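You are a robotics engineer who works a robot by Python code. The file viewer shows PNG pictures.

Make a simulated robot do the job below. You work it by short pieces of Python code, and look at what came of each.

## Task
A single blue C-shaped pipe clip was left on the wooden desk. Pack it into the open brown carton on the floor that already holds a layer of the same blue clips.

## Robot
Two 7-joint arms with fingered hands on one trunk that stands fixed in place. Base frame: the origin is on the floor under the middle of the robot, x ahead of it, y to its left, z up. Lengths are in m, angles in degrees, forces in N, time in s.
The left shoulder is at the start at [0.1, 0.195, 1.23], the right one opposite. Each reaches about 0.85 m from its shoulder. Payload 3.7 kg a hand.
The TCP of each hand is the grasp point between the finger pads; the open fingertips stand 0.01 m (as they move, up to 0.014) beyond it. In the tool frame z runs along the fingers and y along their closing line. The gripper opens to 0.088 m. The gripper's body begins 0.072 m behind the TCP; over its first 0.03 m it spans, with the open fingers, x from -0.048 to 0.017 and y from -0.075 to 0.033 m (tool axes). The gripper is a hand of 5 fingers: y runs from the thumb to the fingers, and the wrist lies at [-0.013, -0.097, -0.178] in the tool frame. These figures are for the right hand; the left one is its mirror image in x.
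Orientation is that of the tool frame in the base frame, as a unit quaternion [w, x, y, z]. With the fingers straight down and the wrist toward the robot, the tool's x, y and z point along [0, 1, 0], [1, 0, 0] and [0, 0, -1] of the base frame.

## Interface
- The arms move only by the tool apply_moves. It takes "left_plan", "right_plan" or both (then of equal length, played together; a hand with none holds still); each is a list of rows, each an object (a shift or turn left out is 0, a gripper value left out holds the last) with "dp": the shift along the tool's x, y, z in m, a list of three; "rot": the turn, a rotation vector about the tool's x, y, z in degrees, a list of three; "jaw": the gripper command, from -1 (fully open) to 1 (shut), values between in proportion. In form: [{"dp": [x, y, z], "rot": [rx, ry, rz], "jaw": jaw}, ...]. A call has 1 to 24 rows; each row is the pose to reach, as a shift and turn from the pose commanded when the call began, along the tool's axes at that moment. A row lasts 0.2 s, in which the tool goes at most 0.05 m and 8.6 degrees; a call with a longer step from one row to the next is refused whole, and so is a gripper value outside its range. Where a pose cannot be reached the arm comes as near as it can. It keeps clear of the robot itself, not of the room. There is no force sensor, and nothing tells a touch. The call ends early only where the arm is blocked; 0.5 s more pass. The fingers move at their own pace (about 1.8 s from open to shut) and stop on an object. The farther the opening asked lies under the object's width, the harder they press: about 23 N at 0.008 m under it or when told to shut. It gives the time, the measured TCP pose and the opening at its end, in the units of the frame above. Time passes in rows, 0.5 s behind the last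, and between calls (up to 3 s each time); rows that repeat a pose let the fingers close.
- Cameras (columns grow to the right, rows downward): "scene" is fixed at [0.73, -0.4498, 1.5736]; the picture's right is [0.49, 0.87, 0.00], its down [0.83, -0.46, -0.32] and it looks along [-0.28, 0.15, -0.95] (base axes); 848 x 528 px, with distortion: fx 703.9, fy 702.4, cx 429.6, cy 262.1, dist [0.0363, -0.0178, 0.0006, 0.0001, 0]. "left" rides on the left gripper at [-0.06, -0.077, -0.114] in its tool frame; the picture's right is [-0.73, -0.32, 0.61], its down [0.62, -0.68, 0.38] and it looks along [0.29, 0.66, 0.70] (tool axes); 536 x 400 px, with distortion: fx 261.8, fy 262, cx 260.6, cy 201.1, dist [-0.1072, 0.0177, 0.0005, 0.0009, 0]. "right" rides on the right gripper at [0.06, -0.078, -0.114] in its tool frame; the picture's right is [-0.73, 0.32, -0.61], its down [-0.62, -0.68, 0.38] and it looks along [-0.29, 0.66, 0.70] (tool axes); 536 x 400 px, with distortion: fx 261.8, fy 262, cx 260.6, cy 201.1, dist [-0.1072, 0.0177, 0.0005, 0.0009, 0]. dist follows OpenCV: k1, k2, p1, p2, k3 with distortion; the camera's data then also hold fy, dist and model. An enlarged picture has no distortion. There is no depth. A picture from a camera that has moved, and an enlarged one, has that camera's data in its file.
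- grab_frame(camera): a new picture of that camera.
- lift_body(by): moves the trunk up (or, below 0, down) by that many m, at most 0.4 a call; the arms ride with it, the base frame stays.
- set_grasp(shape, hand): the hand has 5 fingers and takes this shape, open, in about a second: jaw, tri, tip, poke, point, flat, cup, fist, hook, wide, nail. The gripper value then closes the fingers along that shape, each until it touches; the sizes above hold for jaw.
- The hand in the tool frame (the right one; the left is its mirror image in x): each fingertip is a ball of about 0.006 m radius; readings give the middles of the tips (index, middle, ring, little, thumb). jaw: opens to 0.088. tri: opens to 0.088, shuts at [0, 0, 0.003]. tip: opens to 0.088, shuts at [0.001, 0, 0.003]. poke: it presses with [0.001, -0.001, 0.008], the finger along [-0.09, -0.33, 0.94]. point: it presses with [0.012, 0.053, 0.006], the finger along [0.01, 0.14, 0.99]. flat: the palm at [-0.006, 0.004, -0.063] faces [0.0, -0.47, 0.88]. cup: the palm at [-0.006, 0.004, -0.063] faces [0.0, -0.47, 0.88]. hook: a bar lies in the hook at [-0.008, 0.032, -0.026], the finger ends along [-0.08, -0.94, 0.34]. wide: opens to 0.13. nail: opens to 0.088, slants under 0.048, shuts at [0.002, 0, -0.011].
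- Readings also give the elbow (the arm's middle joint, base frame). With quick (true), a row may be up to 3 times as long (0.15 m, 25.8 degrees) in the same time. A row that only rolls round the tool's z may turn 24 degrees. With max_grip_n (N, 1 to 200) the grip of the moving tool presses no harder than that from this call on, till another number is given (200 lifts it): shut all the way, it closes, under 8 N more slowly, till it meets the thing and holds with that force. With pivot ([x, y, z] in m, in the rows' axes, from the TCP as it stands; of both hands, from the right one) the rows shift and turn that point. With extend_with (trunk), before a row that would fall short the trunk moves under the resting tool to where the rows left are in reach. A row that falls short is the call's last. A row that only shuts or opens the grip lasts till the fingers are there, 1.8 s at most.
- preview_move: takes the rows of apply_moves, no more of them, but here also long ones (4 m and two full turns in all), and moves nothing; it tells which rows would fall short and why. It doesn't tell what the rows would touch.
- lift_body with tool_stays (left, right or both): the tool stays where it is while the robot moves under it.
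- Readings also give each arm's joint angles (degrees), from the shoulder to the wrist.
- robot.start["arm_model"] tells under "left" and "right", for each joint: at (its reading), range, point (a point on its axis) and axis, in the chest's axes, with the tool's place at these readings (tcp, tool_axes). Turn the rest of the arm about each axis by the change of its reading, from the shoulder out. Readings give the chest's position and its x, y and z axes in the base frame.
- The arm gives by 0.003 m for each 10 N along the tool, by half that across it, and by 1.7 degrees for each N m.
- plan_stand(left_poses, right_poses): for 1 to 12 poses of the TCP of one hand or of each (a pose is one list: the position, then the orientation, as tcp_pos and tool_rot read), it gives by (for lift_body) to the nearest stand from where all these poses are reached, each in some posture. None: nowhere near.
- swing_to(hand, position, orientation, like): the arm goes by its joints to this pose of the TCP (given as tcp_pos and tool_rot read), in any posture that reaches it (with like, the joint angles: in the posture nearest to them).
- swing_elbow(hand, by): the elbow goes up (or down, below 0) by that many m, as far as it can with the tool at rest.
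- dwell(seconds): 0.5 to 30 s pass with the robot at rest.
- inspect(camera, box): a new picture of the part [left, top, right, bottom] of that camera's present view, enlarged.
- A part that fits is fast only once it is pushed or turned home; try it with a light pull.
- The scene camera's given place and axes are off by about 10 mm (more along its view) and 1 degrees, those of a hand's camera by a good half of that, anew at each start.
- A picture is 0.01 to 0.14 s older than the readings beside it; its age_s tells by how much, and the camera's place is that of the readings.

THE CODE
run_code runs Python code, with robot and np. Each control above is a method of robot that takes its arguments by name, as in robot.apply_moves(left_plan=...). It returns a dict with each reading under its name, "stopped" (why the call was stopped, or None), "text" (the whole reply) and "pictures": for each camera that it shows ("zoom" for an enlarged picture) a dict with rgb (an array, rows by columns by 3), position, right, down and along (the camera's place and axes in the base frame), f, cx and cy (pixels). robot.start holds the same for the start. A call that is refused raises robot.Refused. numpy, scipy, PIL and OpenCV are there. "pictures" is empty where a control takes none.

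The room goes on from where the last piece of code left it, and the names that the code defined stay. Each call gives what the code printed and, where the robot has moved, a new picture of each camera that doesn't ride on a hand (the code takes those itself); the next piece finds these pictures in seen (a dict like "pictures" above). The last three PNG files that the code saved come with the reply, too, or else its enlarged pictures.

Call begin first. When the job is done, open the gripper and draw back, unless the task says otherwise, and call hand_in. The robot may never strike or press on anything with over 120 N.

Request:
begin()

```text
The code runs in /workdir/runs/start0.
time: 0.0
left_tcp_pos: [0.6045, -0.1122, 1.036]
left_tool_rot: [0.0, 0.707, 0.707, 0.001]
left_grip_width: 0.0876
left_shape: jaw
left_fingertips: [[-0.0054, 0.0489, 0.0019], [0.009, 0.0494, 0.0029], [0.0224, 0.0496, -0.0002], [0.0361, 0.0478, -0.0162], [0.0006, -0.0506, 0.0013]]
left_joint angles: [81.6, 3.4, -70.7, 87.7, 34.1, -96.3, 70.9]
left_elbow: [0.4229, 0.1848, 1.1343]
right_tcp_pos: [0.2983, -0.3994, 0.9432]
right_tool_rot: [-0.001, 0.707, 0.707, 0.0]
right_grip_width: 0.0877
right_shape: jaw
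right_fingertips: [[0.0053, 0.0499, 0.0015], [-0.0088, 0.0493, 0.0032], [-0.023, 0.0496, 0.0], [-0.0359, 0.0483, -0.0169], [-0.0002, -0.0501, 0.0013]]
right_joint angles: [41.6, 121.7, -83.3, 142.7, 1.7, -21.0, 92.0]
right_elbow: [0.0244, -0.4949, 1.3572]
trunk travel left (down, up): [-0.249, 0.166]
chest position: [0.0797, -0.0004, 1.2339]
chest axes: [[0.9858, -0.0002, -0.1681], [0.0002, 1.0, 0.0], [0.1681, 0.0, 0.9858]]
at 0 s; pictures: scene
```

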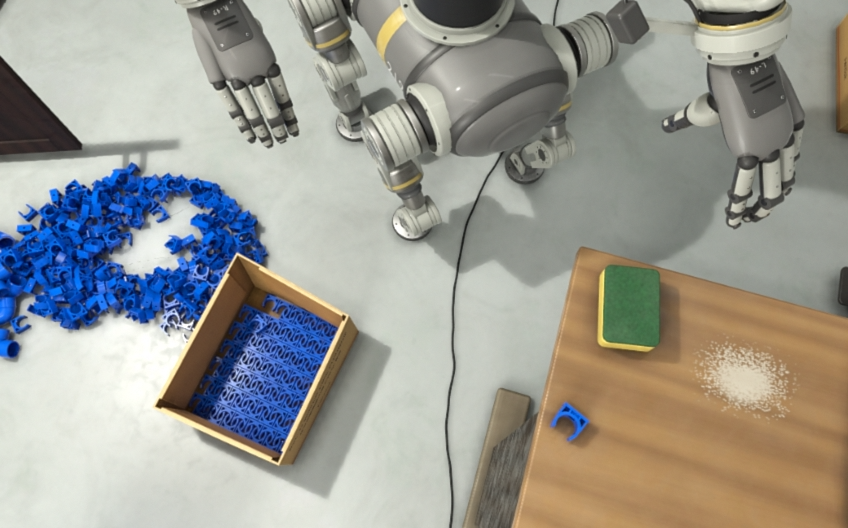

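```python
from PIL import Image
import cv2, json
print({k:v for k,v in robot.start.items() if k not in('pictures','text')})
sc=robot.start['pictures']['scene']
print({k:v for k,v in sc.items() if k!='rgb'})
def save(p,n):
    Image.fromarray(np.asarray(p['rgb']).astype(np.uint8)).save(n)
z1=robot.inspect(camera='scene',box=[520,380,620,460])['pictures']['zoom']; save(z1,'z1.png')
print({k:v for k,v in z1.items() if k!='rgb'})
z2=robot.inspect(camera='scene',box=[130,240,390,480])['pictures']['zoom']; save(z2,'z2.png')
L=robot.grab_frame(camera='left')['pictures']['left'];R=robot.grab_frame(camera='right')['pictures']['right']
Image.fromarray(np.hstack([L['rgb'],R['rgb']])).save('lr.png')
print({k:v for k,v in L.items() if k!='rgb'})
```

```text
{'stopped': None, 'time': 0.0, 'left_tcp_pos': [0.6045, -0.1122, 1.036], 'left_tool_rot': [0.0, 0.707, 0.707, 0.001], 'left_grip_width': 0.0876, 'left_shape': 'jaw', 'left_fingertips': [[-0.0054, 0.0489, 0.0019], [0.009, 0.0494, 0.0029], [0.0224, 0.0496, -0.0002], [0.0361, 0.0478, -0.0162], [0.0006, -0.0506, 0.0013]], 'left_joint angles': [81.6, 3.4, -70.7, 87.7, 34.1, -96.3, 70.9], 'left_elbow': [0.4229, 0.1848, 1.1343], 'right_tcp_pos': [0.2983, -0.3994, 0.9432], 'right_tool_rot': [-0.001, 0.707, 0.707, 0.0], 'right_grip_width': 0.0877, 'right_shape': 'jaw', 'right_fingertips': [[0.0053, 0.0499, 0.0015], [-0.0088, 0.0493, 0.0032], [-0.023, 0.0496, 0.0], [-0.0359, 0.0483, -0.0169], [-0.0002, -0.0501, 0.0013]], 'right_joint angles': [41.6, 121.7, -83.3, 142.7, 1.7, -21.0, 92.0], 'right_elbow': [0.0244, -0.4949, 1.3572], 'trunk travel left (down, up)': [-0.249, 0.166], 'chest position': [0.0797, -0.0004, 1.2339], 'chest axes': [[0.9858, -0.0002, -0.1681], [0.0002, 1.0, 0.0], [0.1681, 0.0, 0.9858]], 'arm_model': {'left': {'at': [81.59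, 3.44, -70.69, 87.7, 34.07, -96.34, 70.86], 'range': [[-66.0, 170.0], [-23.0, 147.0], [-147.0, 147.0], [2.0, 144.0], [-164.0, 164.0], [-115.0, 115.0], [-172.0, 172.0]], 'point': [[0.02, 0.125, 0.0], [0.02, 0.195, 0.0], [0.1186, 0.201, -0.0146], [0.3518, 0.1867, -0.039], [0.3954, 0.0974, -0.013], [0.4255, -0.0988, 0.0523], [0.4655, -0.0987, 0.0146]], 'axis': [[0.0, -1.0, 0.0], [0.1462, 0.0, 0.9893], [-0.9875, -0.0601, 0.1459], [-0.1183, -0.3301, -0.9365], [-0.144, 0.9389, -0.3128], [-0.6484, -0.3283, -0.6869], [-0.7271, -0.0005, 0.6865]], 'slides': [False, False, False, False, False, False, False], 'tcp': [0.5508, -0.1113, -0.1068], 'tool_axes': [[-0.0006, 1.0, 0.0001], [0.9859, 0.0006, 0.1675], [0.1675, 0.0002, -0.9859]]}, 'right': {'at': [41.58, 121.75, -83.29, 142.67, 1.7, -21.05, 91.96], 'range': [[-66.0, 170.0], [-23.0, 147.0], [-147.0, 147.0], [2.0, 144.0], [-164.0, 164.0], [-115.0, 115.0], [-172.0, 172.0]], 'point': [[0.02, -0.125, 0.0], [0.02, -0.195, 0.0], [-0.0149, -0.2799, 0.0393], [-0.0768, -0.4937, 0.1143], [-0.0018, -0.4863, 0.0445], [0.1383, -0.4112, -0.0911], [0.1783, -0.4112, -0.1288]], 'axis': [[0.0, -1.0, 0.0], [-0.748, 0.0, -0.6637], [-0.3492, -0.8504, 0.3936], [0.677, 0.0615, 0.7334], [0.6705, 0.3594, -0.649], [0.6857, 0.0338, 0.7271], [0.7275, 0.0005, -0.6861]], 'slides': [False, False, False, False, False, False, False], 'tcp': [0.2637, -0.3985, -0.2501], 'tool_axes': [[-0.0001, 1.0, 0.0006], [0.9858, 0.0, 0.1682], [0.1682, 0.0007, -0.9858]]}}}
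{'position': array([ 0.73  , -0.4498,  1.5736]), 'right': array([0.4891, 0.8722, 0.    ]), 'down': array([ 0.8274, -0.464 , -0.3164]), 'along': array([-0.276 ,  0.1548, -0.9486]), 'f': 703.9, 'cx': 429.6, 'cy': 262.1, 'fy': 702.4, 'dist': array([ 0.0363, -0.0178,  0.0006,  0.0001,  0.    ]), 'model': 'radial', 'age_s': 0.123}
{'position': array([ 0.73  , -0.4498,  1.5736]), 'right': array([0.4891, 0.8722, 0.    ]), 'down': array([ 0.8274, -0.464 , -0.3164]), 'along': array([-0.276 ,  0.1548, -0.9486]), 'f': 4643.6, 'cx': -498.9, 'cy': -776.6, 'age_s': 0.123}
{'position': array([ 0.5269, -0.1715,  1.1497]), 'right': array([-0.3222, -0.7267, -0.6067]), 'down': array([-0.6819,  0.6227, -0.3838]), 'along': array([ 0.6567,  0.29  , -0.6961]), 'f': 261.8, 'cx': 260.6, 'cy': 201.1, 'fy': 262.0, 'dist': array([-0.1072,  0.0177,  0.0005,  0.0009,  0.    ]), 'model': 'radial', 'age_s': 0.026}
at 0 s; pictures: z1.png, z2.png, lr.png
```

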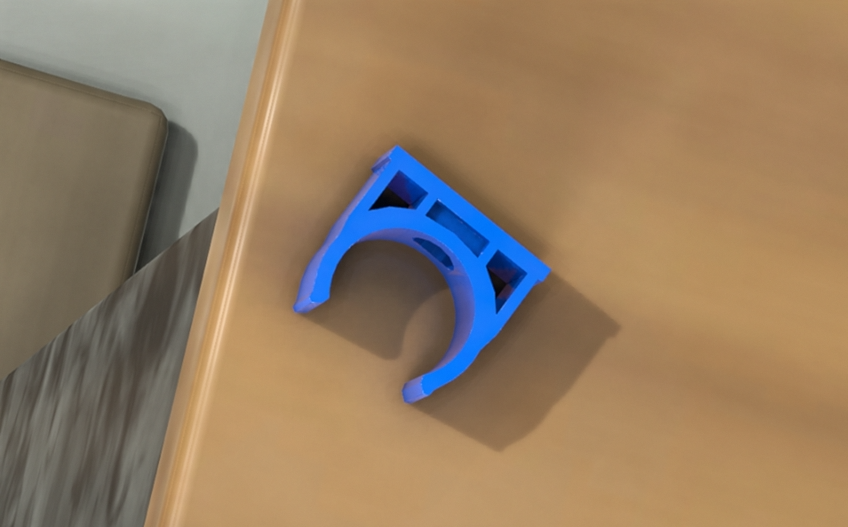

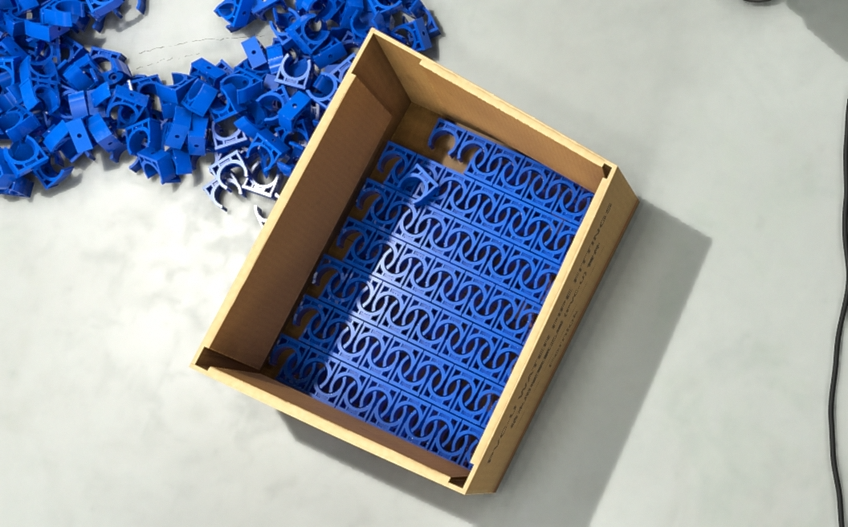

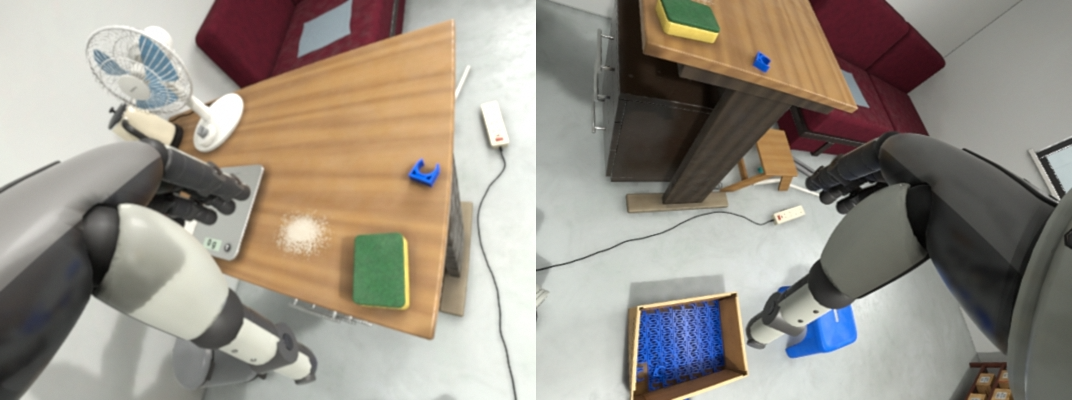

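```python
from scipy.spatial.transform import Rotation as Rot
def ray(p,u,v):
    f=p['f'];fy=p.get('fy',f)
    K=np.array([[f,0,p['cx']],[0,fy,p['cy']],[0,0,1]])
    d=p.get('dist',None)
    if d is not None:
        xy=cv2.undistortPointsIter(np.array([[[u,v]]],float),K,np.array(d,float),None,None,(3,100,1e-9))[0,0]
    else: xy=np.array([(u-p['cx'])/f,(v-p['cy'])/fy])
    r=np.array(p['right'])*xy[0]+np.array(p['down'])*xy[1]+np.array(p['along'])
    return np.array(p['position'],float),r/np.linalg.norm(r)
def onz(p,u,v,z):
    o,r=ray(p,u,v); return o+r*(z-o[2])/r[2]
def tri(*obs):
    A=np.zeros((3,3));b=np.zeros(3);rs=[]
    for p,u,v in obs:
        o,r=ray(p,u,v);M=np.eye(3)-np.outer(r,r);A+=M;b+=M@o;rs.append((o,M))
    x=np.linalg.solve(A,b)
    return x,[round(float(np.linalg.norm(M@(x-o))),4) for o,M in rs]
def proj(p,X):
    X=np.atleast_2d(X)-np.array(p['position'])
    c=np.stack([X@np.array(p['right']),X@np.array(p['down']),X@np.array(p['along'])],1)
    f=p['f'];fy=p.get('fy',f)
    K=np.array([[f,0,p['cx']],[0,fy,p['cy']],[0,0,1]])
    d=p.get('dist',None)
    return cv2.projectPoints(c,np.zeros(3),np.zeros(3),K,np.array(d,float) if d is not None else np.zeros(5))[0][:,0]
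np.set_printoptions(precision=4,suppress=True)
print('clip',tri((sc,570,420),(L,424,173),(R,762-536,62)))
print('clip',tri((L,424,173),(R,762-536,62)))
print('desk corner',tri((sc,582,247),(L,434,339),(R,645-536,54)))
zl=robot.inspect(camera='left',box=[390,145,460,200])['pictures']['zoom']; save(zl,'z1.png')
zr=robot.inspect(camera='right',box=[195,40,260,85])['pictures']['zoom']; save(zr,'z2.png')
zb=robot.inspect(camera='right',box=[70,275,240,400])['pictures']['zoom']; save(zb,'z3.png')
for uv in [(372,29),(616,166),(465,494),(191,366)]:
    print([onz(z2,*uv,z) for z in (0.15,0.2)])
print(onz(z2,640,200,0),onz(z2,495,492,0))
```

```text
clip (array([ 0.7304, -0.2661,  0.7573]), [0.0063, 0.0069, 0.0063])
clip (array([ 0.7167, -0.2634,  0.7698]), [0.0001, 0.0001])
desk corner (array([ 0.5511, -0.1325,  0.7302]), [0.0103, 0.0122, 0.0033])
[array([ 0.0969, -0.5667,  0.15  ]), array([ 0.1191, -0.5626,  0.2   ])]
[array([ 0.3352, -0.4222,  0.15  ]), array([ 0.3491, -0.4231,  0.2   ])]
[array([ 0.5355, -0.6752,  0.15  ]), array([ 0.5423, -0.6673,  0.2   ])]
[array([ 0.3127, -0.844 ,  0.15  ]), array([ 0.3273, -0.8302,  0.2   ])]
[ 0.3381 -0.4141  0.    ] [ 0.5276 -0.6725  0.    ]
at 0 s; pictures: z1.png, z2.png, z3.png
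```

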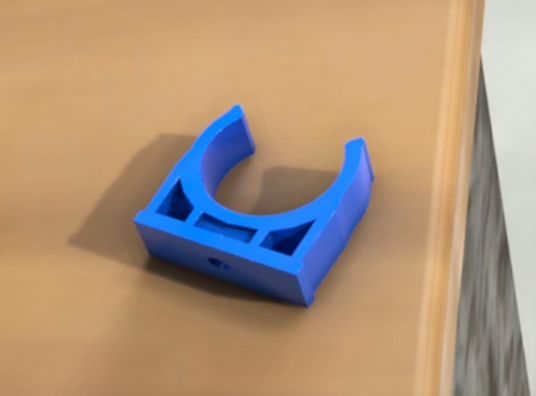

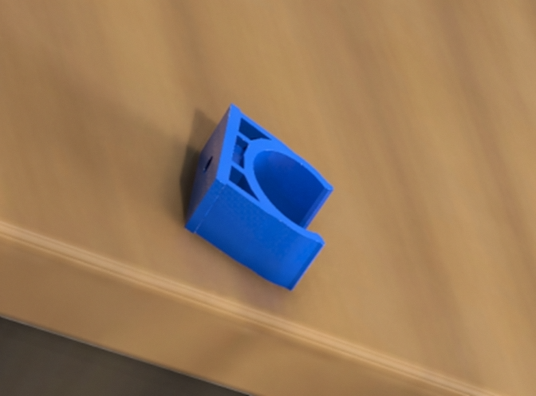

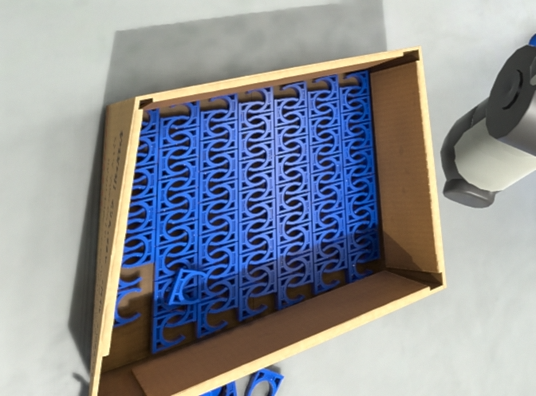

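```python
pts={'A':[(z1,397,146),(zl,302,265),(zr,217,180)],'B':[(z1,550,271),(zl,136,216),(zr,232,104)],'tA':[(z1,297,307),(zl,361,139),(zr,323,240)],'tB':[(z1,407,392),(zl,238,106),(zr,333,188)]}
for k,o in pts.items(): print(k,tri(*o),tri(*o[1:]))
print('Abot',tri((zl,309,305),(zr,186,229)))
print('rim',tri((z2,616,166),(zb,137,97)),tri((z2,465,494),(zb,421,47)),tri((z2,191,366),(zb,444,290)))
print('loose',tri((z2,425,186),(zb,187,288)))
qd=[0,0.7071,0.7071,0]
for z in (0.05,0.1,0.15,0.2,0.25,0.3,0.4):
    try: print(z,robot.plan_stand(right_poses=[[0.3,-0.6,z]+qd])['text'])
    except Exception as e: print(z,e)
```

```text
A (array([ 0.7103, -0.2604,  0.7644]), [0.0075, 0.0077, 0.0077]) (array([ 0.6952, -0.2576,  0.7783]), [0.0012, 0.0012])
B (array([ 0.7417, -0.248 ,  0.7634]), [0.0074, 0.0071, 0.0078]) (array([ 0.7259, -0.2453,  0.7774]), [0.0006, 0.0006])
tA (array([ 0.7255, -0.2875,  0.7641]), [0.0087, 0.0074, 0.0092]) (array([ 0.7095, -0.2825,  0.7789]), [0.0009, 0.0009])
tB (array([ 0.7475, -0.2789,  0.7641]), [0.0081, 0.0064, 0.0085]) (array([ 0.7323, -0.2743,  0.7777]), [0.0005, 0.0005])
Abot (array([ 0.6948, -0.2571,  0.7628]), [0.0004, 0.0004])
rim (array([ 0.3345, -0.4133,  0.1401]), [0.0089, 0.0089]) (array([ 0.5379, -0.6687,  0.1454]), [0.0076, 0.0076]) (array([ 0.3117, -0.8433,  0.1348]), [0.0057, 0.0057])
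loose (array([ 0.2124, -0.6002, -0.0151]), [0.0042, 0.0042])
0.05 by: None
0.1 by: None
0.15 by: None
0.2 by: None
0.25 by: None
0.3 by: None
0.4 by: -0.2
at 0 s; pictures: scene
```

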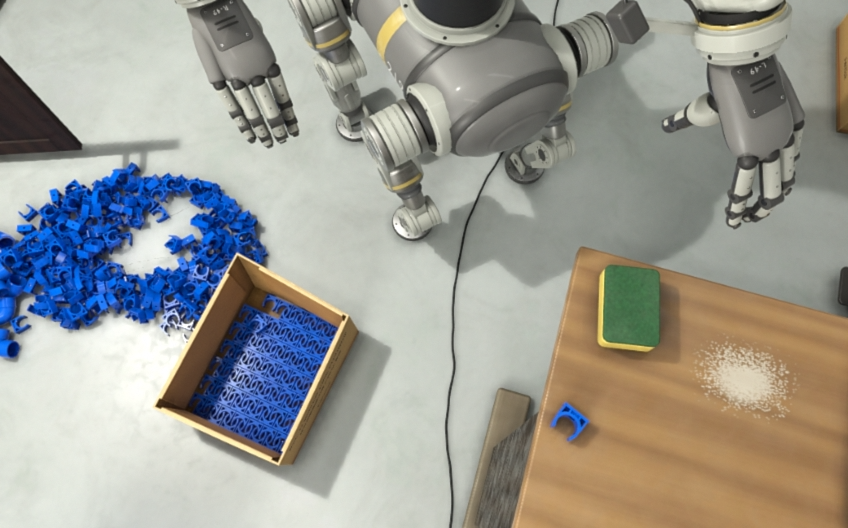

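```python
def R_of(q): return Rot.from_quat([q[1],q[2],q[3],q[0]])
def q_of(R):
    x=R.as_quat(); return [float(x[3]),float(x[0]),float(x[1]),float(x[2])]
Rd=R_of([0,0.70711,0.70711,0])
def Rdown(yaw,tilt=0,roll=0):
    # yaw: heading of tool y in the base; tilt>0: fingers lean along heading
    return Rot.from_euler('z',yaw,degrees=True)*Rot.from_euler('y',-tilt,degrees=True)*Rot.from_euler('x',roll,degrees=True)*Rd
import time
t0=time.time()
for xy in [(0.31,-0.5),(0.27,-0.55)]:
  for yaw in (-90,-60,-30):
    out=[]
    for z in (0.05,0.1,0.15,0.2,0.25,0.3):
        r=robot.plan_stand(right_poses=[[xy[0],xy[1],z]+q_of(Rdown(yaw))])
        out.append((z,r.get('by')))
    print(xy,yaw,out)
print(time.time()-t0, r)
```

```text
(0.31, -0.5) -90 [(0.05, None), (0.1, None), (0.15, None), (0.2, None), (0.25, None), (0.3, -0.2)]
(0.31, -0.5) -60 [(0.05, None), (0.1, None), (0.15, None), (0.2, None), (0.25, None), (0.3, -0.2)]
(0.31, -0.5) -30 [(0.05, None), (0.1, None), (0.15, None), (0.2, None), (0.25, None), (0.3, -0.2)]
(0.27, -0.55) -90 [(0.05, None), (0.1, None), (0.15, None), (0.2, None), (0.25, None), (0.3, -0.2)]
(0.27, -0.55) -60 [(0.05, None), (0.1, None), (0.15, None), (0.2, None), (0.25, None), (0.3, -0.2)]
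(0.27, -0.55) -30 [(0.05, None), (0.1, None), (0.15, None), (0.2, None), (0.25, None), (0.3, None)]
6.85634446144104 {'stopped': None, 'text': 'by: None', 'by': None, 'pictures': {}}
at 0 s; pictures: scene
```

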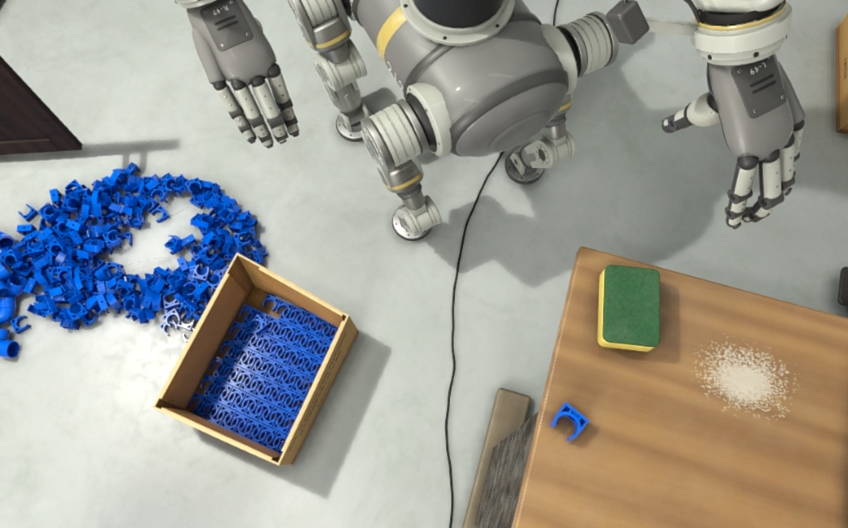

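```python
AM=robot.start['arm_model']
def fk(hand,q,cp,cax,full=False):
    m=AM[hand];Rr=np.eye(3);t=np.zeros(3);P=[]
    for i in range(7):
        a=np.array(m['axis'][i]);a/=np.linalg.norm(a);p=np.array(m['point'][i])
        P.append(Rr@p+t)
        Ri=Rot.from_rotvec(a*np.radians(q[i]-m['at'][i])).as_matrix()
        t=Rr@(p-Ri@p)+t;Rr=Rr@Ri
    C=np.array(cax).T
    pos=C@(Rr@np.array(m['tcp'])+t)+cp
    Rt=C@Rr@np.array(m['tool_axes']).T
    if full: return pos,Rt,np.array([C@p+cp for p in P])
    return pos,Rt
cp0=np.array(robot.start['chest position']);ca0=np.array(robot.start['chest axes'])
print(fk('right',robot.start['right_joint angles'],cp0,ca0,True))
from scipy.optimize import minimize, least_squares
rng=np.array(AM['right']['range'])
def lowest(xy,cp,ca):
    best=None
    for s in range(4):
        q0=np.array([10,20,0,10,0,0,0.])+np.random.randn(7)*15; q0=np.clip(q0,rng[:,0]+1,rng[:,1]-1)
        r=minimize(lambda q:fk('right',q*50,cp,ca)[0][2],q0/50,constraints={'type':'eq','fun':lambda q:fk('right',q*50,cp,ca)[0][:2]-xy},bounds=rng/50,method='SLSQP')
        if r.success and (best is None or r.fun<best.fun): best=r
    return best.fun,best.x*50,fk('right',best.x*50,cp,ca)[1]
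print(lowest(np.array([0.29,-0.52]),cp0+[0,0,-0.249],ca0))
print(robot.preview_move(right_plan=[{'dp':[-0.1,0,0.7]}])['text'])
```

```text
(array([ 0.2976, -0.3982,  0.9429]), array([[-0.0005,  1.0001,  0.0002],
       [ 1.    ,  0.0005,  0.003 ],
       [ 0.0029,  0.0002, -1.0001]]), array([[ 0.0994, -0.1254,  1.2305],
       [ 0.0994, -0.1954,  1.2305],
       [ 0.0716, -0.2803,  1.2751],
       [ 0.0232, -0.4942,  1.3592],
       [ 0.0854, -0.4867,  1.2778],
       [ 0.2007, -0.4113,  1.1207],
       [ 0.2338, -0.4112,  1.0768]]))
(np.float64(0.22419501223603955), array([ 18.3028,  21.7822,  10.3061,  10.6924,  14.883 ,   3.6954,
       -30.6764]), array([[-0.0161,  0.9642, -0.2651],
       [ 0.8914, -0.1062, -0.4405],
       [-0.4529, -0.2434, -0.8578]]))
right hand would fall short: row 1 (row 1: the arm is stretched; short by 0.245 m and 0.0 degrees; no clear posture reaches the last pose from here; with extend_with the robot looks for a place from which the rows are in reach)
right fingertips at the last pose, as now bent (base frame): [[0.347, -0.493, 0.241], [0.348, -0.507, 0.24], [0.348, -0.521, 0.243], [0.346, -0.534, 0.259], [0.248, -0.498, 0.242]]
at 0 s; pictures: scene
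```

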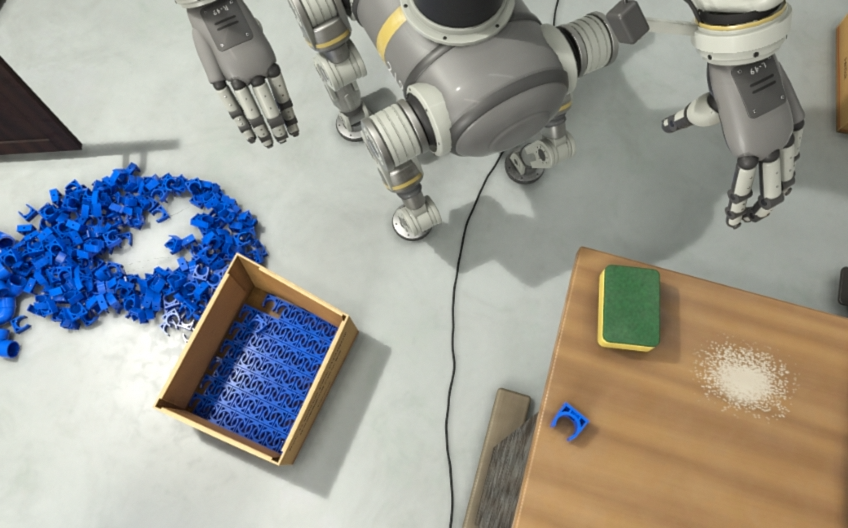

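```python
for uv in [(582,247),(513,528),(848,318)]: print('desk',onz(sc,*uv,0.755))
for n,uv,z in [('laptop',(264,166),0.78),('laptop',(235,262),0.78),('fanbase',(220,120),0.78),('fanhead',(140,70),1.05),('corner',(434,339),0.76)]: print(n,onz(L,*uv,z))
S=dict(robot.start)
def upd(r):
    global S
    S.update({k:v for k,v in r.items() if k!='pictures'})
    if r.get('stopped'): print('STOPPED',r['stopped'])
    return r
def pose(h): return np.array(S[h+'_tcp_pos']),R_of(S[h+'_tool_rot'])
def rows_to(h,p,Rt,step=0.03,astep=6,jaw=None,n=None):
    p0,R0=pose(h)
    dp=R0.inv().apply(np.array(p)-p0); rv=(R0.inv()*Rt).as_rotvec(degrees=True)
    if n is None: n=max(1,int(np.ceil(max(np.linalg.norm(dp)/step,np.linalg.norm(rv)/astep))))
    rows=[]
    for i in range(1,n+1):
        r={'dp':(dp*i/n).tolist(),'rot':(rv*i/n).tolist()}
        if jaw is not None: r['jaw']=jaw
        rows.append(r)
    return rows
def go(h,p,Rt,step=0.03,astep=6,jaw=None,**kw):
    while True:
        rows=rows_to(h,p,Rt,step,astep,jaw)
        r=upd(robot.apply_moves(**{h+'_plan':rows[:24]},**kw))
        if len(rows)<=24 or r.get('stopped'): break
    pp,RR=pose(h)
    print(h,'at',pp,'err',round(np.linalg.norm(pp-p),4),round(np.degrees((RR.inv()*Rt).magnitude()),2),'w',S[h+'_grip_width'],'chest',S['chest position'])
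    return r
def prev(h,p,Rt):
    print(robot.preview_move(**{h+'_plan':rows_to(h,p,Rt,0.05,8)[:24]})['text'])
prev('left',[0.5,0.12,1.08],Rdown(-20))
prev('right',[0.66,-0.32,0.93],Rdown(22))
```

```text
desk [ 0.5665 -0.1427  0.755 ]
desk [ 0.8013 -0.3862  0.755 ]
desk [0.7944 0.081  0.755 ]
laptop [ 0.9485 -0.0599  0.78  ]
laptop [0.7962 0.0868 0.78  ]
fanbase [ 1.2363 -0.0107  0.78  ]
fanhead [ 1.1168 -0.0133  1.05  ]
corner [ 0.538  -0.1356  0.76  ]
every row is in reach
left fingertips at the last pose, as now bent (base frame): [[0.545, 0.1, 1.078], [0.551, 0.112, 1.077], [0.556, 0.126, 1.08], [0.558, 0.138, 1.096], [0.454, 0.138, 1.079]]
every row is in reach
right fingertips at the last pose, as now bent (base frame): [[0.704, -0.296, 0.928], [0.71, -0.309, 0.927], [0.715, -0.322, 0.93], [0.718, -0.334, 0.946], [0.614, -0.338, 0.929]]
at 0 s; pictures: scene
```

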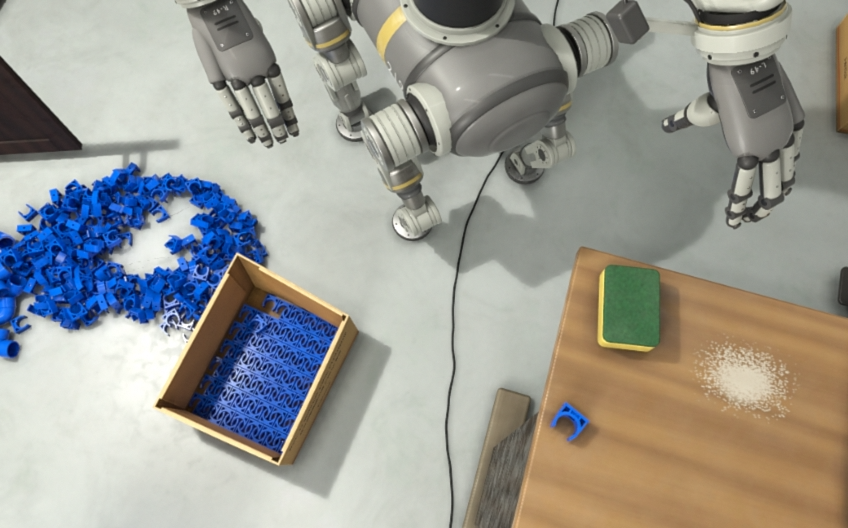

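```python
go('left',[0.5,0.12,1.08],Rdown(-20))
go('right',[0.66,-0.27,0.92],Rdown(22))
r=upd(robot.set_grasp(shape='tri',hand='right'));print(r['text'])
views=[]
def look(X,half=35,cam='right',name='z1.png'):
    r=robot.grab_frame(camera=cam);p=r['pictures'][cam]
    u,v=proj(p,X)[0]
    box=[int(u-half*1.34),int(v-half),int(u+half*1.34),int(v+half)]
    z=robot.inspect(camera=cam,box=box)['pictures']['zoom']
    Image.fromarray(np.hstack([p['rgb'],cv2.resize(z['rgb'],(z['rgb'].shape[1],z['rgb'].shape[0]))[:400] if z['rgb'].shape[0]>=400 else np.pad(z['rgb'],((0,400-z['rgb'].shape[0]),(0,0),(0,0)))])).save('o_'+name)
    save(z,name)
    return p,z
C=np.array([0.716,-0.264,0.772])
p,z=look(C);views.append((p,z,pose('right')))
```

```text
left at [0.5006 0.1225 1.0813] err 0.0029 0.4 w 0.0876 chest [0.0795, -0.0006, 1.2343]
right at [ 0.6625 -0.2675  0.9225] err 0.0043 0.16 w 0.0877 chest [0.0793, -0.0004, 1.2343]
time: 6.5
left_tcp_pos: [0.5024, 0.1211, 1.0821]
left_tool_rot: [0.0, 0.818, 0.576, 0.001]
left_grip_width: 0.0876
left_shape: jaw
left_fingertips: [[-0.0054, 0.0489, 0.0019], [0.009, 0.0494, 0.0029], [0.0224, 0.0496, -0.0002], [0.0361, 0.0478, -0.0162], [0.0006, -0.0506, 0.0013]]
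left_joint angles: [73.8, 50.4, -54.4, 131.7, 57.4, -89.1, 50.3]
left_elbow: [0.3139, 0.4382, 1.1467]
right_tcp_pos: [0.6623, -0.2677, 0.9223]
right_tool_rot: [0.001, 0.559, 0.829, -0.001]
right_grip_width: 0.0864
right_shape: tri
right_fingertips: [[0.0073, 0.0487, 0.0023], [-0.0066, 0.0498, 0.0026], [-0.0209, -0.0058, -0.0438], [-0.0312, -0.0068, -0.046], [-0.0002, -0.0501, 0.0013]]
right_joint angles: [51.0, 43.5, -36.1, 86.4, 54.5, -64.3, 1.1]
right_elbow: [0.285, -0.4135, 1.0577]
trunk travel left (down, up): [-0.249, 0.166]
chest position: [0.0795, -0.0004, 1.2343]
chest axes: [[0.9859, 0.0, -0.1671], [0.0, 1.0, 0.0], [0.1671, 0.0, 0.9859]]
at 6 s; pictures: scene, o_z1.png, z1.png
```

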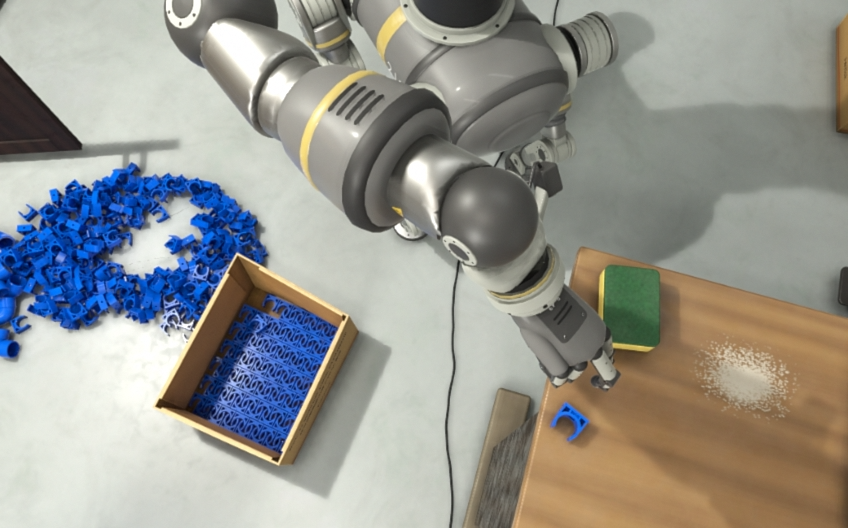

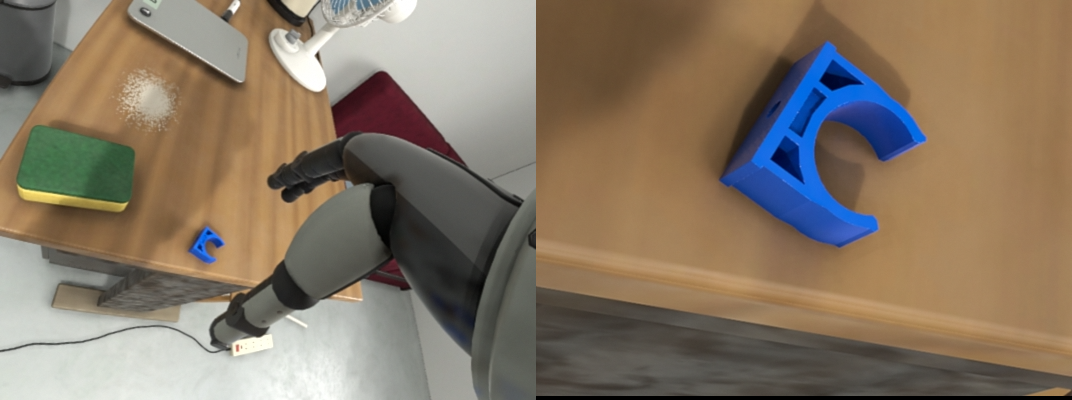

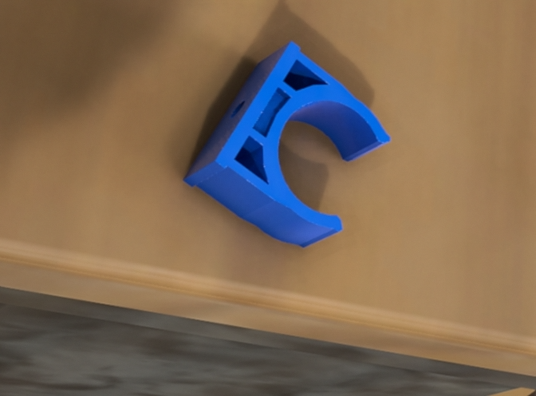

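```python
go('right',[0.72,-0.19,0.88],Rdown(-15))
upd(robot.dwell(seconds=0.5))
p,z=look(C,45,name='z1.png');views.append((p,z,pose('right')))
go('right',[0.70,-0.30,0.87],Rdown(50))
upd(robot.dwell(seconds=0.5))
p,z=look(C,45,name='z2.png');views.append((p,z,pose('right')))
go('right',[0.714,-0.262,0.83],Rdown(22))
for j in (0.25,0.0,-0.35):
    upd(robot.apply_moves(right_plan=[{'jaw':j}]));print(j,S['right_grip_width'],S['right_fingertips'])
p,z=look(C,55,name='z3.png');views.append((p,z,pose('right')))
for i in (1,2,3): save(views[i][1],f'z{i}.png')
```

```text
right at [ 0.7176 -0.1908  0.8783] err 0.003 0.3 w 0.0864 chest [0.0793, -0.0006, 1.2343]
right at [ 0.6998 -0.3022  0.8697] err 0.0022 0.2 w 0.0864 chest [0.0795, -0.0004, 1.2343]
right at [ 0.7139 -0.2601  0.8299] err 0.0019 0.49 w 0.0864 chest [0.0798, -0.0002, 1.2339]
0.25 0.0331 [[0.0073, 0.022, 0.0024], [-0.007, 0.0221, 0.0038], [-0.0209, -0.0068, -0.0472], [-0.0311, -0.0065, -0.0514], [-0.0002, -0.0229, 0.0021]]
0.0 0.0431 [[0.0076, 0.0277, 0.0029], [-0.0068, 0.029, 0.0027], [-0.0209, -0.0068, -0.0472], [-0.0311, -0.0065, -0.0514], [0.001, -0.0291, 0.0027]]
-0.35 0.0571 [[0.0065, 0.0346, 0.0028], [-0.0063, 0.036, 0.0026], [-0.0209, -0.0068, -0.0472], [-0.0311, -0.0065, -0.0514], [-0.0001, -0.0362, 0.0017]]
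at 18 s; pictures: scene, z1.png, z2.png, z3.png
```

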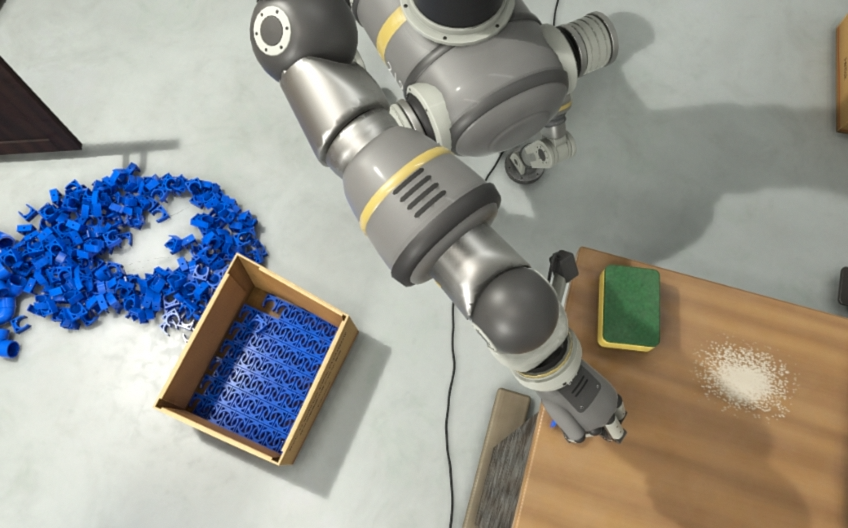

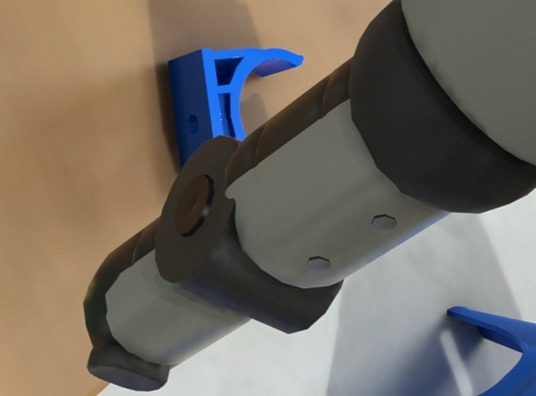

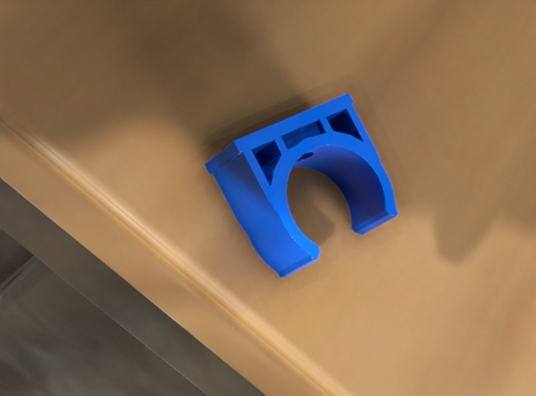

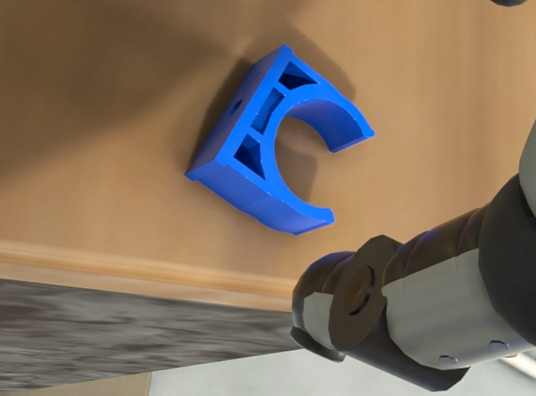

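```python
v0,v1,v2,v3=[v[1] for v in views]
obs={'A':[(zr,217,180),(v0,216,161),(v2,235,142),(v3,216,159)],
'B':[(zr,232,104),(v0,292,41),(v1,203,48),(v2,349,93),(v3,285,44)],
'Ab':[(zr,186,229),(v0,184,180),(v2,205,165),(v3,186,175)],
'tA':[(zr,323,240),(v0,342,229),(v2,318,259),(v3,334,222)],
'tB':[(zr,333,188),(v0,390,139),(v1,304,60),(v2,397,213),(v3,375,135)],
'tAb':[(zr,291,290),(v0,304,247),(v2,281,278),(v3,296,235)],
'Bb':[(v1,168,61)]}
obs.pop('Bb')
for k,o in obs.items(): print(k,tri(*o))
Rs={id(zr):R_of(robot.start['right_tool_rot'])}
for v in views: Rs[id(v[1])]=v[2][1]
def corr(p,Rt,e):
    dR=Rt*Rot.from_rotvec(e[3:])*Rt.inv()
    q=dict(p);q['position']=np.array(p['position'])+Rt.apply(e[:3])
    for k in('right','down','along'): q[k]=dR.apply(p[k])
    return q
keys=list(obs)
def res(x):
    e=x[:6];out=[e[:3]/0.005,e[3:]/0.01]
    for i,k in enumerate(keys):
        X=x[6+3*i:9+3*i]
        for p,u,v in obs[k]:
            q=corr(p,Rs[id(p)],e);d=np.linalg.norm(X-q['position'])
            out.append((proj(q,X)[0]-[u,v])/p['f']*d/0.0007)
    return np.concatenate(out)
x0=np.concatenate([np.zeros(6)]+[tri(*obs[k])[0] for k in keys])
s=least_squares(res,x0,x_scale=0.01);E=s.x[:6];print(E,np.sqrt(np.mean(s.fun**2)))
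PT={k:s.x[6+3*i:9+3*i] for i,k in enumerate(keys)};print(PT)
cov=np.linalg.inv(s.jac.T@s.jac);print(np.sqrt(np.diag(cov))[:12])
d=PT['B']-PT['A'];print(np.linalg.norm(d),np.degrees(np.arctan2(d[1],d[0])))
im=views[3][0]['rgb'].copy();im=cv2.resize(im,None,fx=2,fy=2)
pp,RR=views[3][2]
for t in S['right_fingertips']:
    for cam,col in((views[3][0],(255,0,0)),(corr(views[3][0],RR,E),(0,255,0))):
        u,v=proj(cam,pp+RR.apply(t))[0];cv2.circle(im,(int(2*u),int(2*v)),4,col,-1)
Image.fromarray(im).save('a.png')
```

```text
A (array([ 0.7105, -0.2517,  0.7686]), [0.0022, 0.001, 0.0011, 0.0006])
B (array([ 0.7421, -0.2398,  0.7683]), [0.0019, 0.0008, 0.0025, 0.002, 0.0011])
Ab (array([ 0.7105, -0.2517,  0.7529]), [0.0023, 0.001, 0.0013, 0.0005])
tA (array([ 0.7254, -0.2784,  0.7692]), [0.0014, 0.0008, 0.0009, 0.0005])
tB (array([ 0.7487, -0.2699,  0.7687]), [0.0019, 0.0008, 0.0019, 0.002, 0.0009])
tAb (array([ 0.7249, -0.2785,  0.7528]), [0.002, 0.0009, 0.0011, 0.0006])
[ 0.     -0.004   0.0003  0.0067  0.0015  0.0022] 0.5189108170651143
{'A': array([ 0.708 , -0.2535,  0.763 ]), 'B': array([ 0.7397, -0.2415,  0.7625]), 'Ab': array([ 0.7078, -0.2536,  0.7473]), 'tA': array([ 0.7227, -0.2806,  0.7641]), 'tB': array([ 0.7462, -0.272 ,  0.7632]), 'tAb': array([ 0.7221, -0.2809,  0.7476])}
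[0.0016 0.0008 0.005  0.0029 0.0039 0.002  0.001  0.0006 0.0053 0.0007
 0.0006 0.0053]
0.03393274796421016 20.808672190377038
at 18 s; pictures: a.png
```

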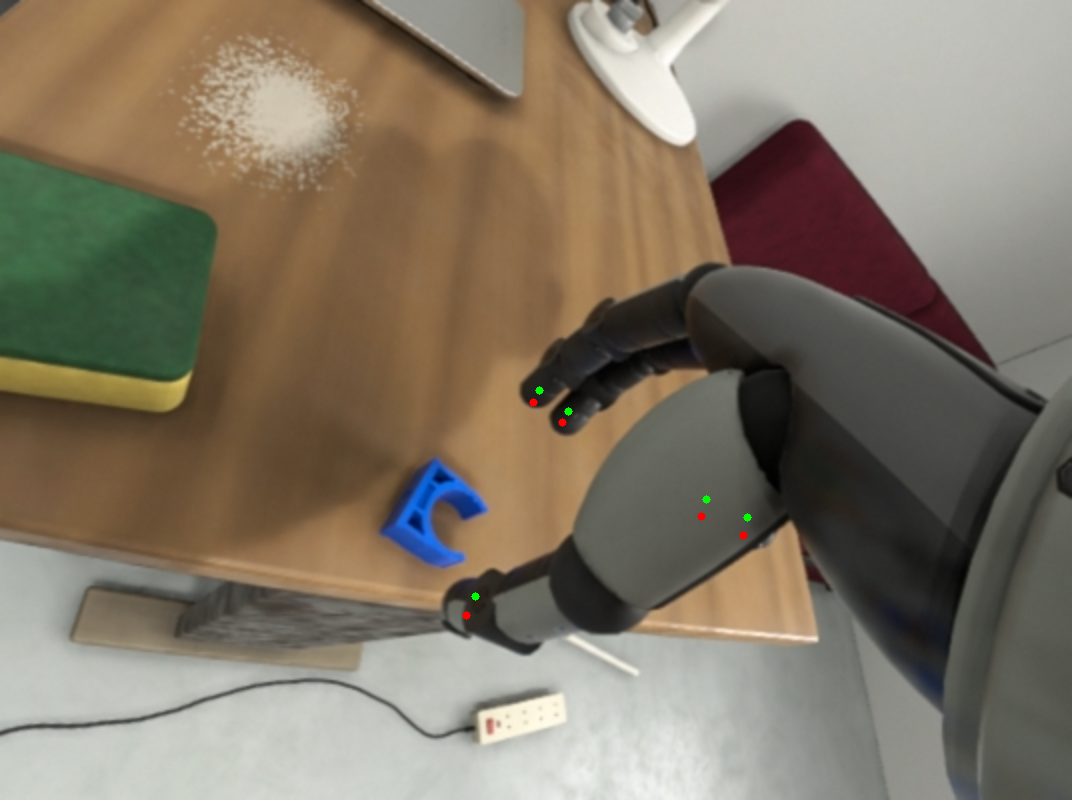

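```python
zt=robot.inspect(camera='right',box=[190,170,380,330])['pictures']['zoom'];save(zt,'z1.png');tipsS=(np.array(S['right_fingertips']),pose('right'))
C=np.array([0.727,-0.26,0.758])
go('right',[0.715,-0.262,0.85],Rdown(22,tilt=25),jaw=-0.6)
upd(robot.dwell(seconds=0.5))
try:
    p,z=look(C,50,name='z2.png');views.append((p,z,pose('right')))
except Exception as e: print(e)
go('right',[0.70,-0.27,0.85],Rdown(22,tilt=-12,roll=15))
upd(robot.dwell(seconds=0.5))
p,z=look(C,50,name='z3.png');views.append((p,z,pose('right')))
save(zt,'z1.png');save(views[4][1],'z2.png');save(views[5][1],'z3.png')
```

```text
right at [ 0.7154 -0.2616  0.8497] err 0.0006 0.77 w 0.0687 chest [0.0797, -0.0004, 1.2339]
right at [ 0.7008 -0.2692  0.8514] err 0.0018 0.62 w 0.0687 chest [0.0794, -0.0007, 1.234]
at 22 s; pictures: scene, z1.png, z2.png, z3.png
```

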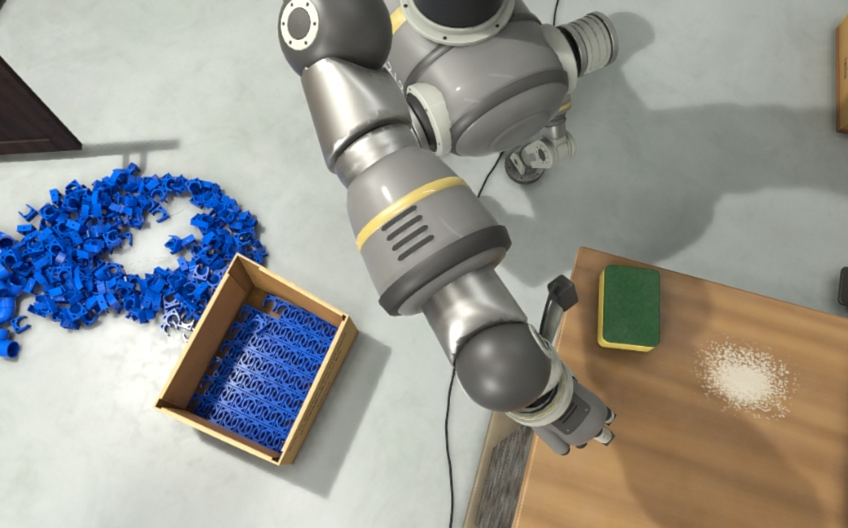

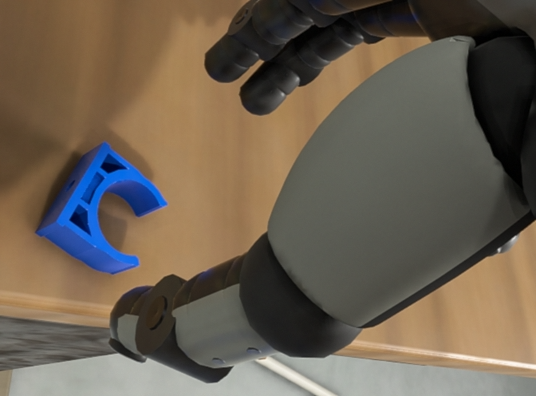

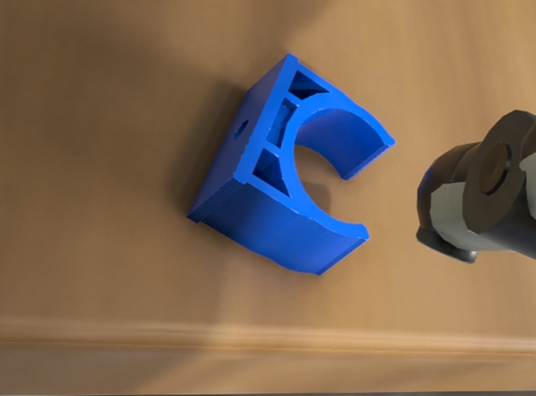

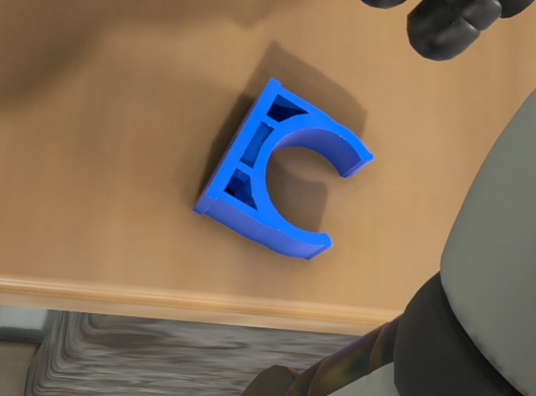

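```python
v4,v5=views[4][1],views[5][1]
obs['A']+=[(v4,233,177),(v5,205,193)]
obs['B']+=[(v4,289,53),(v5,272,78)]
obs['Ab']+=[(v4,187,217),(v5,193,209)]
obs['tA']+=[(v4,368,237),(v5,331,245)]
obs['tB']+=[(v4,395,143),(v5,373,157)]
obs['tAb']+=[(v4,320,275),(v5,309,260)]
for v in views: Rs[id(v[1])]=v[2][1]
def res2(x):
    out=[res(x)]
    T,(pp,RR)=tipsS
    q=corr(zt,RR,x[:6])
    for t,uv in ((T[0],(224,63)),(T[1],(260,96))):
        X=pp+RR.apply(t);d=np.linalg.norm(X-q['position'])
        out.append((proj(q,X)[0]-uv)/zt['f']*d/0.001)
    return np.concatenate(out)
for fn in (res,res2):
    s=least_squares(fn,x0,x_scale=0.01);E=s.x[:6];print(E,np.sqrt(np.mean(s.fun**2)))
    PT={k:s.x[6+3*i:9+3*i] for i,k in enumerate(keys)};print(PT)
    cov=np.linalg.inv(s.jac.T@s.jac);print(np.sqrt(np.diag(cov))[:12])
d=PT['B']-PT['A'];print(np.linalg.norm(d),np.degrees(np.arctan2(d[1],d[0])))
```

```text
[-0.0029 -0.0031 -0.0002  0.0033  0.0062 -0.0004] 0.6451268065248867
{'A': array([ 0.7093, -0.2539,  0.7659]), 'B': array([ 0.7403, -0.2419,  0.7659]), 'Ab': array([ 0.7092, -0.2539,  0.7501]), 'tA': array([ 0.724 , -0.2808,  0.7668]), 'tB': array([ 0.7468, -0.2722,  0.7663]), 'tAb': array([ 0.7234, -0.281 ,  0.7504])}
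[0.0011 0.0006 0.001  0.0025 0.0033 0.0016 0.0008 0.0006 0.0012 0.0006
 0.0006 0.0011]
[-0.0015 -0.0032 -0.0005  0.0043  0.0041 -0.    ] 0.7049580858376447
{'A': array([ 0.709 , -0.2532,  0.7655]), 'B': array([ 0.7402, -0.2412,  0.7654]), 'Ab': array([ 0.7089, -0.2532,  0.7496]), 'tA': array([ 0.7238, -0.2802,  0.7664]), 'tB': array([ 0.7468, -0.2716,  0.7658]), 'tAb': array([ 0.7232, -0.2804,  0.75  ])}
[0.0009 0.0005 0.001  0.0024 0.0031 0.0016 0.0007 0.0005 0.0011 0.0006
 0.0005 0.001 ]
0.03338017007399943 20.969326891127952
at 22 s; pictures: none, as the robot has not moved
```

```python
mid=(PT['A']+PT['B'])/2
G=np.array([mid[0]+0.012*0.358,mid[1]-0.012*0.934,0.762]);RG=Rdown(21)
go('right',G+[0,0,0.045],RG,jaw=-0.35)
upd(robot.dwell(seconds=0.5))
go('right',G+[0,0,0.015],RG,step=0.008)
upd(robot.dwell(seconds=0.5));print(G,pose('right')[0],S['right_fingertips'])
p,z=look(G,80,name='z1.png')
zl2=robot.grab_frame(camera='left')['pictures']['left'];print(proj(zl2,G));save(zl2,'z2.png')
```

```text
right at [ 0.7291 -0.2613  0.8051] err 0.0035 0.17 w 0.0582 chest [0.0797, -0.0004, 1.2339]
right at [ 0.7282 -0.2585  0.7771] err 0.0007 0.17 w 0.0582 chest [0.0797, -0.0004, 1.2339]
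[ 0.7289 -0.2584  0.762 ] [ 0.728  -0.2587  0.777 ] [[0.007, 0.0352, 0.0035], [-0.0063, 0.0361, 0.0028], [-0.0207, -0.0069, -0.0457], [-0.0311, -0.0075, -0.0513], [-0.0007, -0.0358, 0.0021]]
[[401.3238  76.5062]]
at 27 s; pictures: scene, o_z1.png, z1.png, z2.png
```

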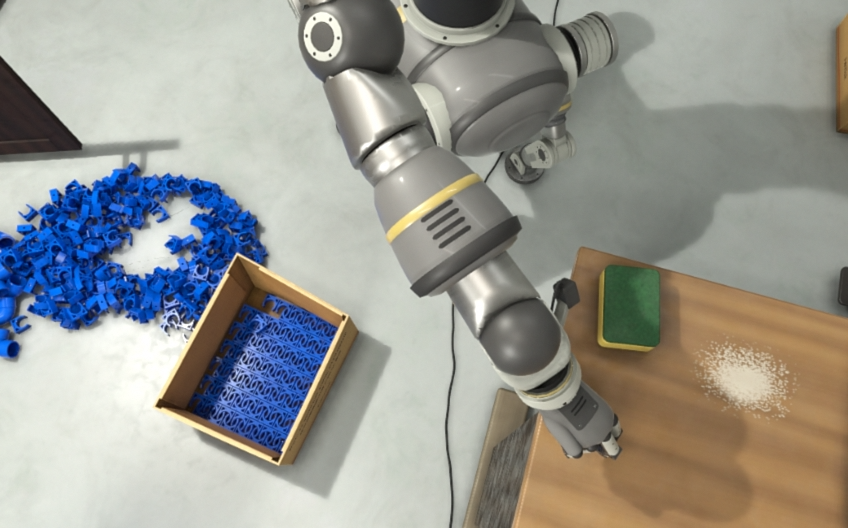

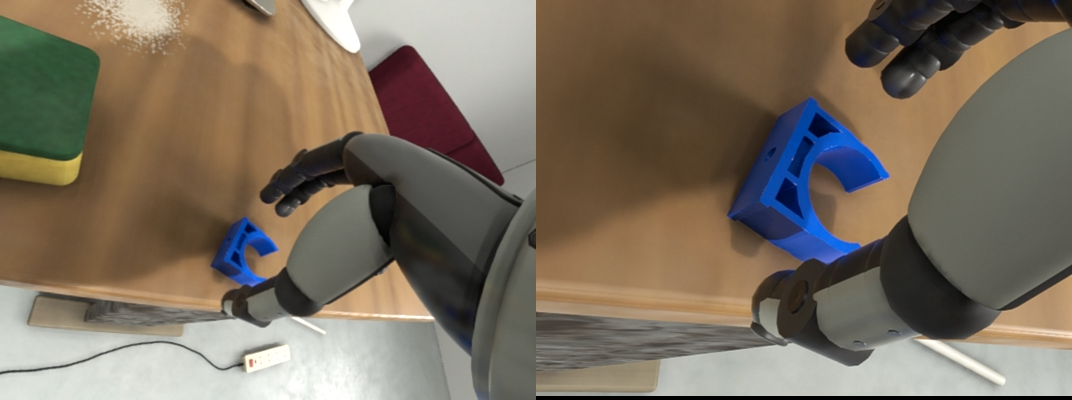

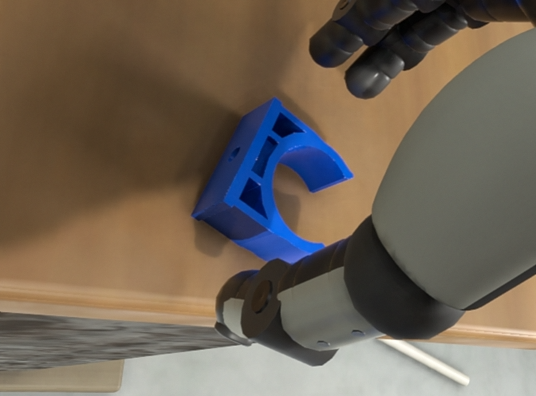

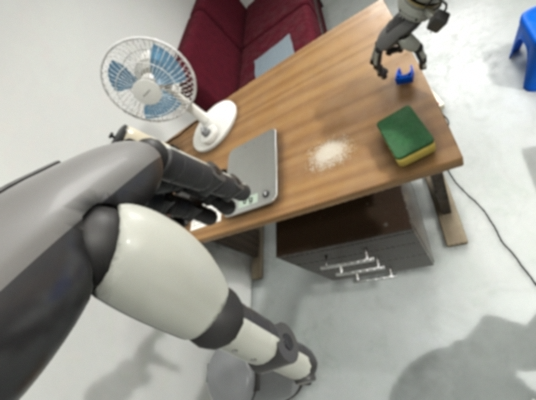

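```python
go('right',G+[0,0,0.0],RG,step=0.005)
upd(robot.apply_moves(right_plan=[{'jaw':1}]*6,max_grip_n=8));print(S['right_grip_width'],S['right_fingertips'],pose('right')[0])
p,z=look(G,80,name='z1.png')
save(robot.inspect(camera='left',box=[360,40,450,107])['pictures']['zoom'],'z2.png')
```

```text
right at [ 0.7286 -0.2577  0.7629] err 0.0012 0.52 w 0.0582 chest [0.0796, -0.0005, 1.234]
0.0262 [[0.0082, 0.0189, 0.0026], [-0.0069, 0.0182, 0.0045], [-0.0211, -0.0056, -0.0509], [-0.0305, -0.0071, -0.0559], [0.0006, -0.0225, 0.0025]] [ 0.7285 -0.2578  0.7627]
at 30 s; pictures: scene, o_z1.png, z1.png, z2.png
```

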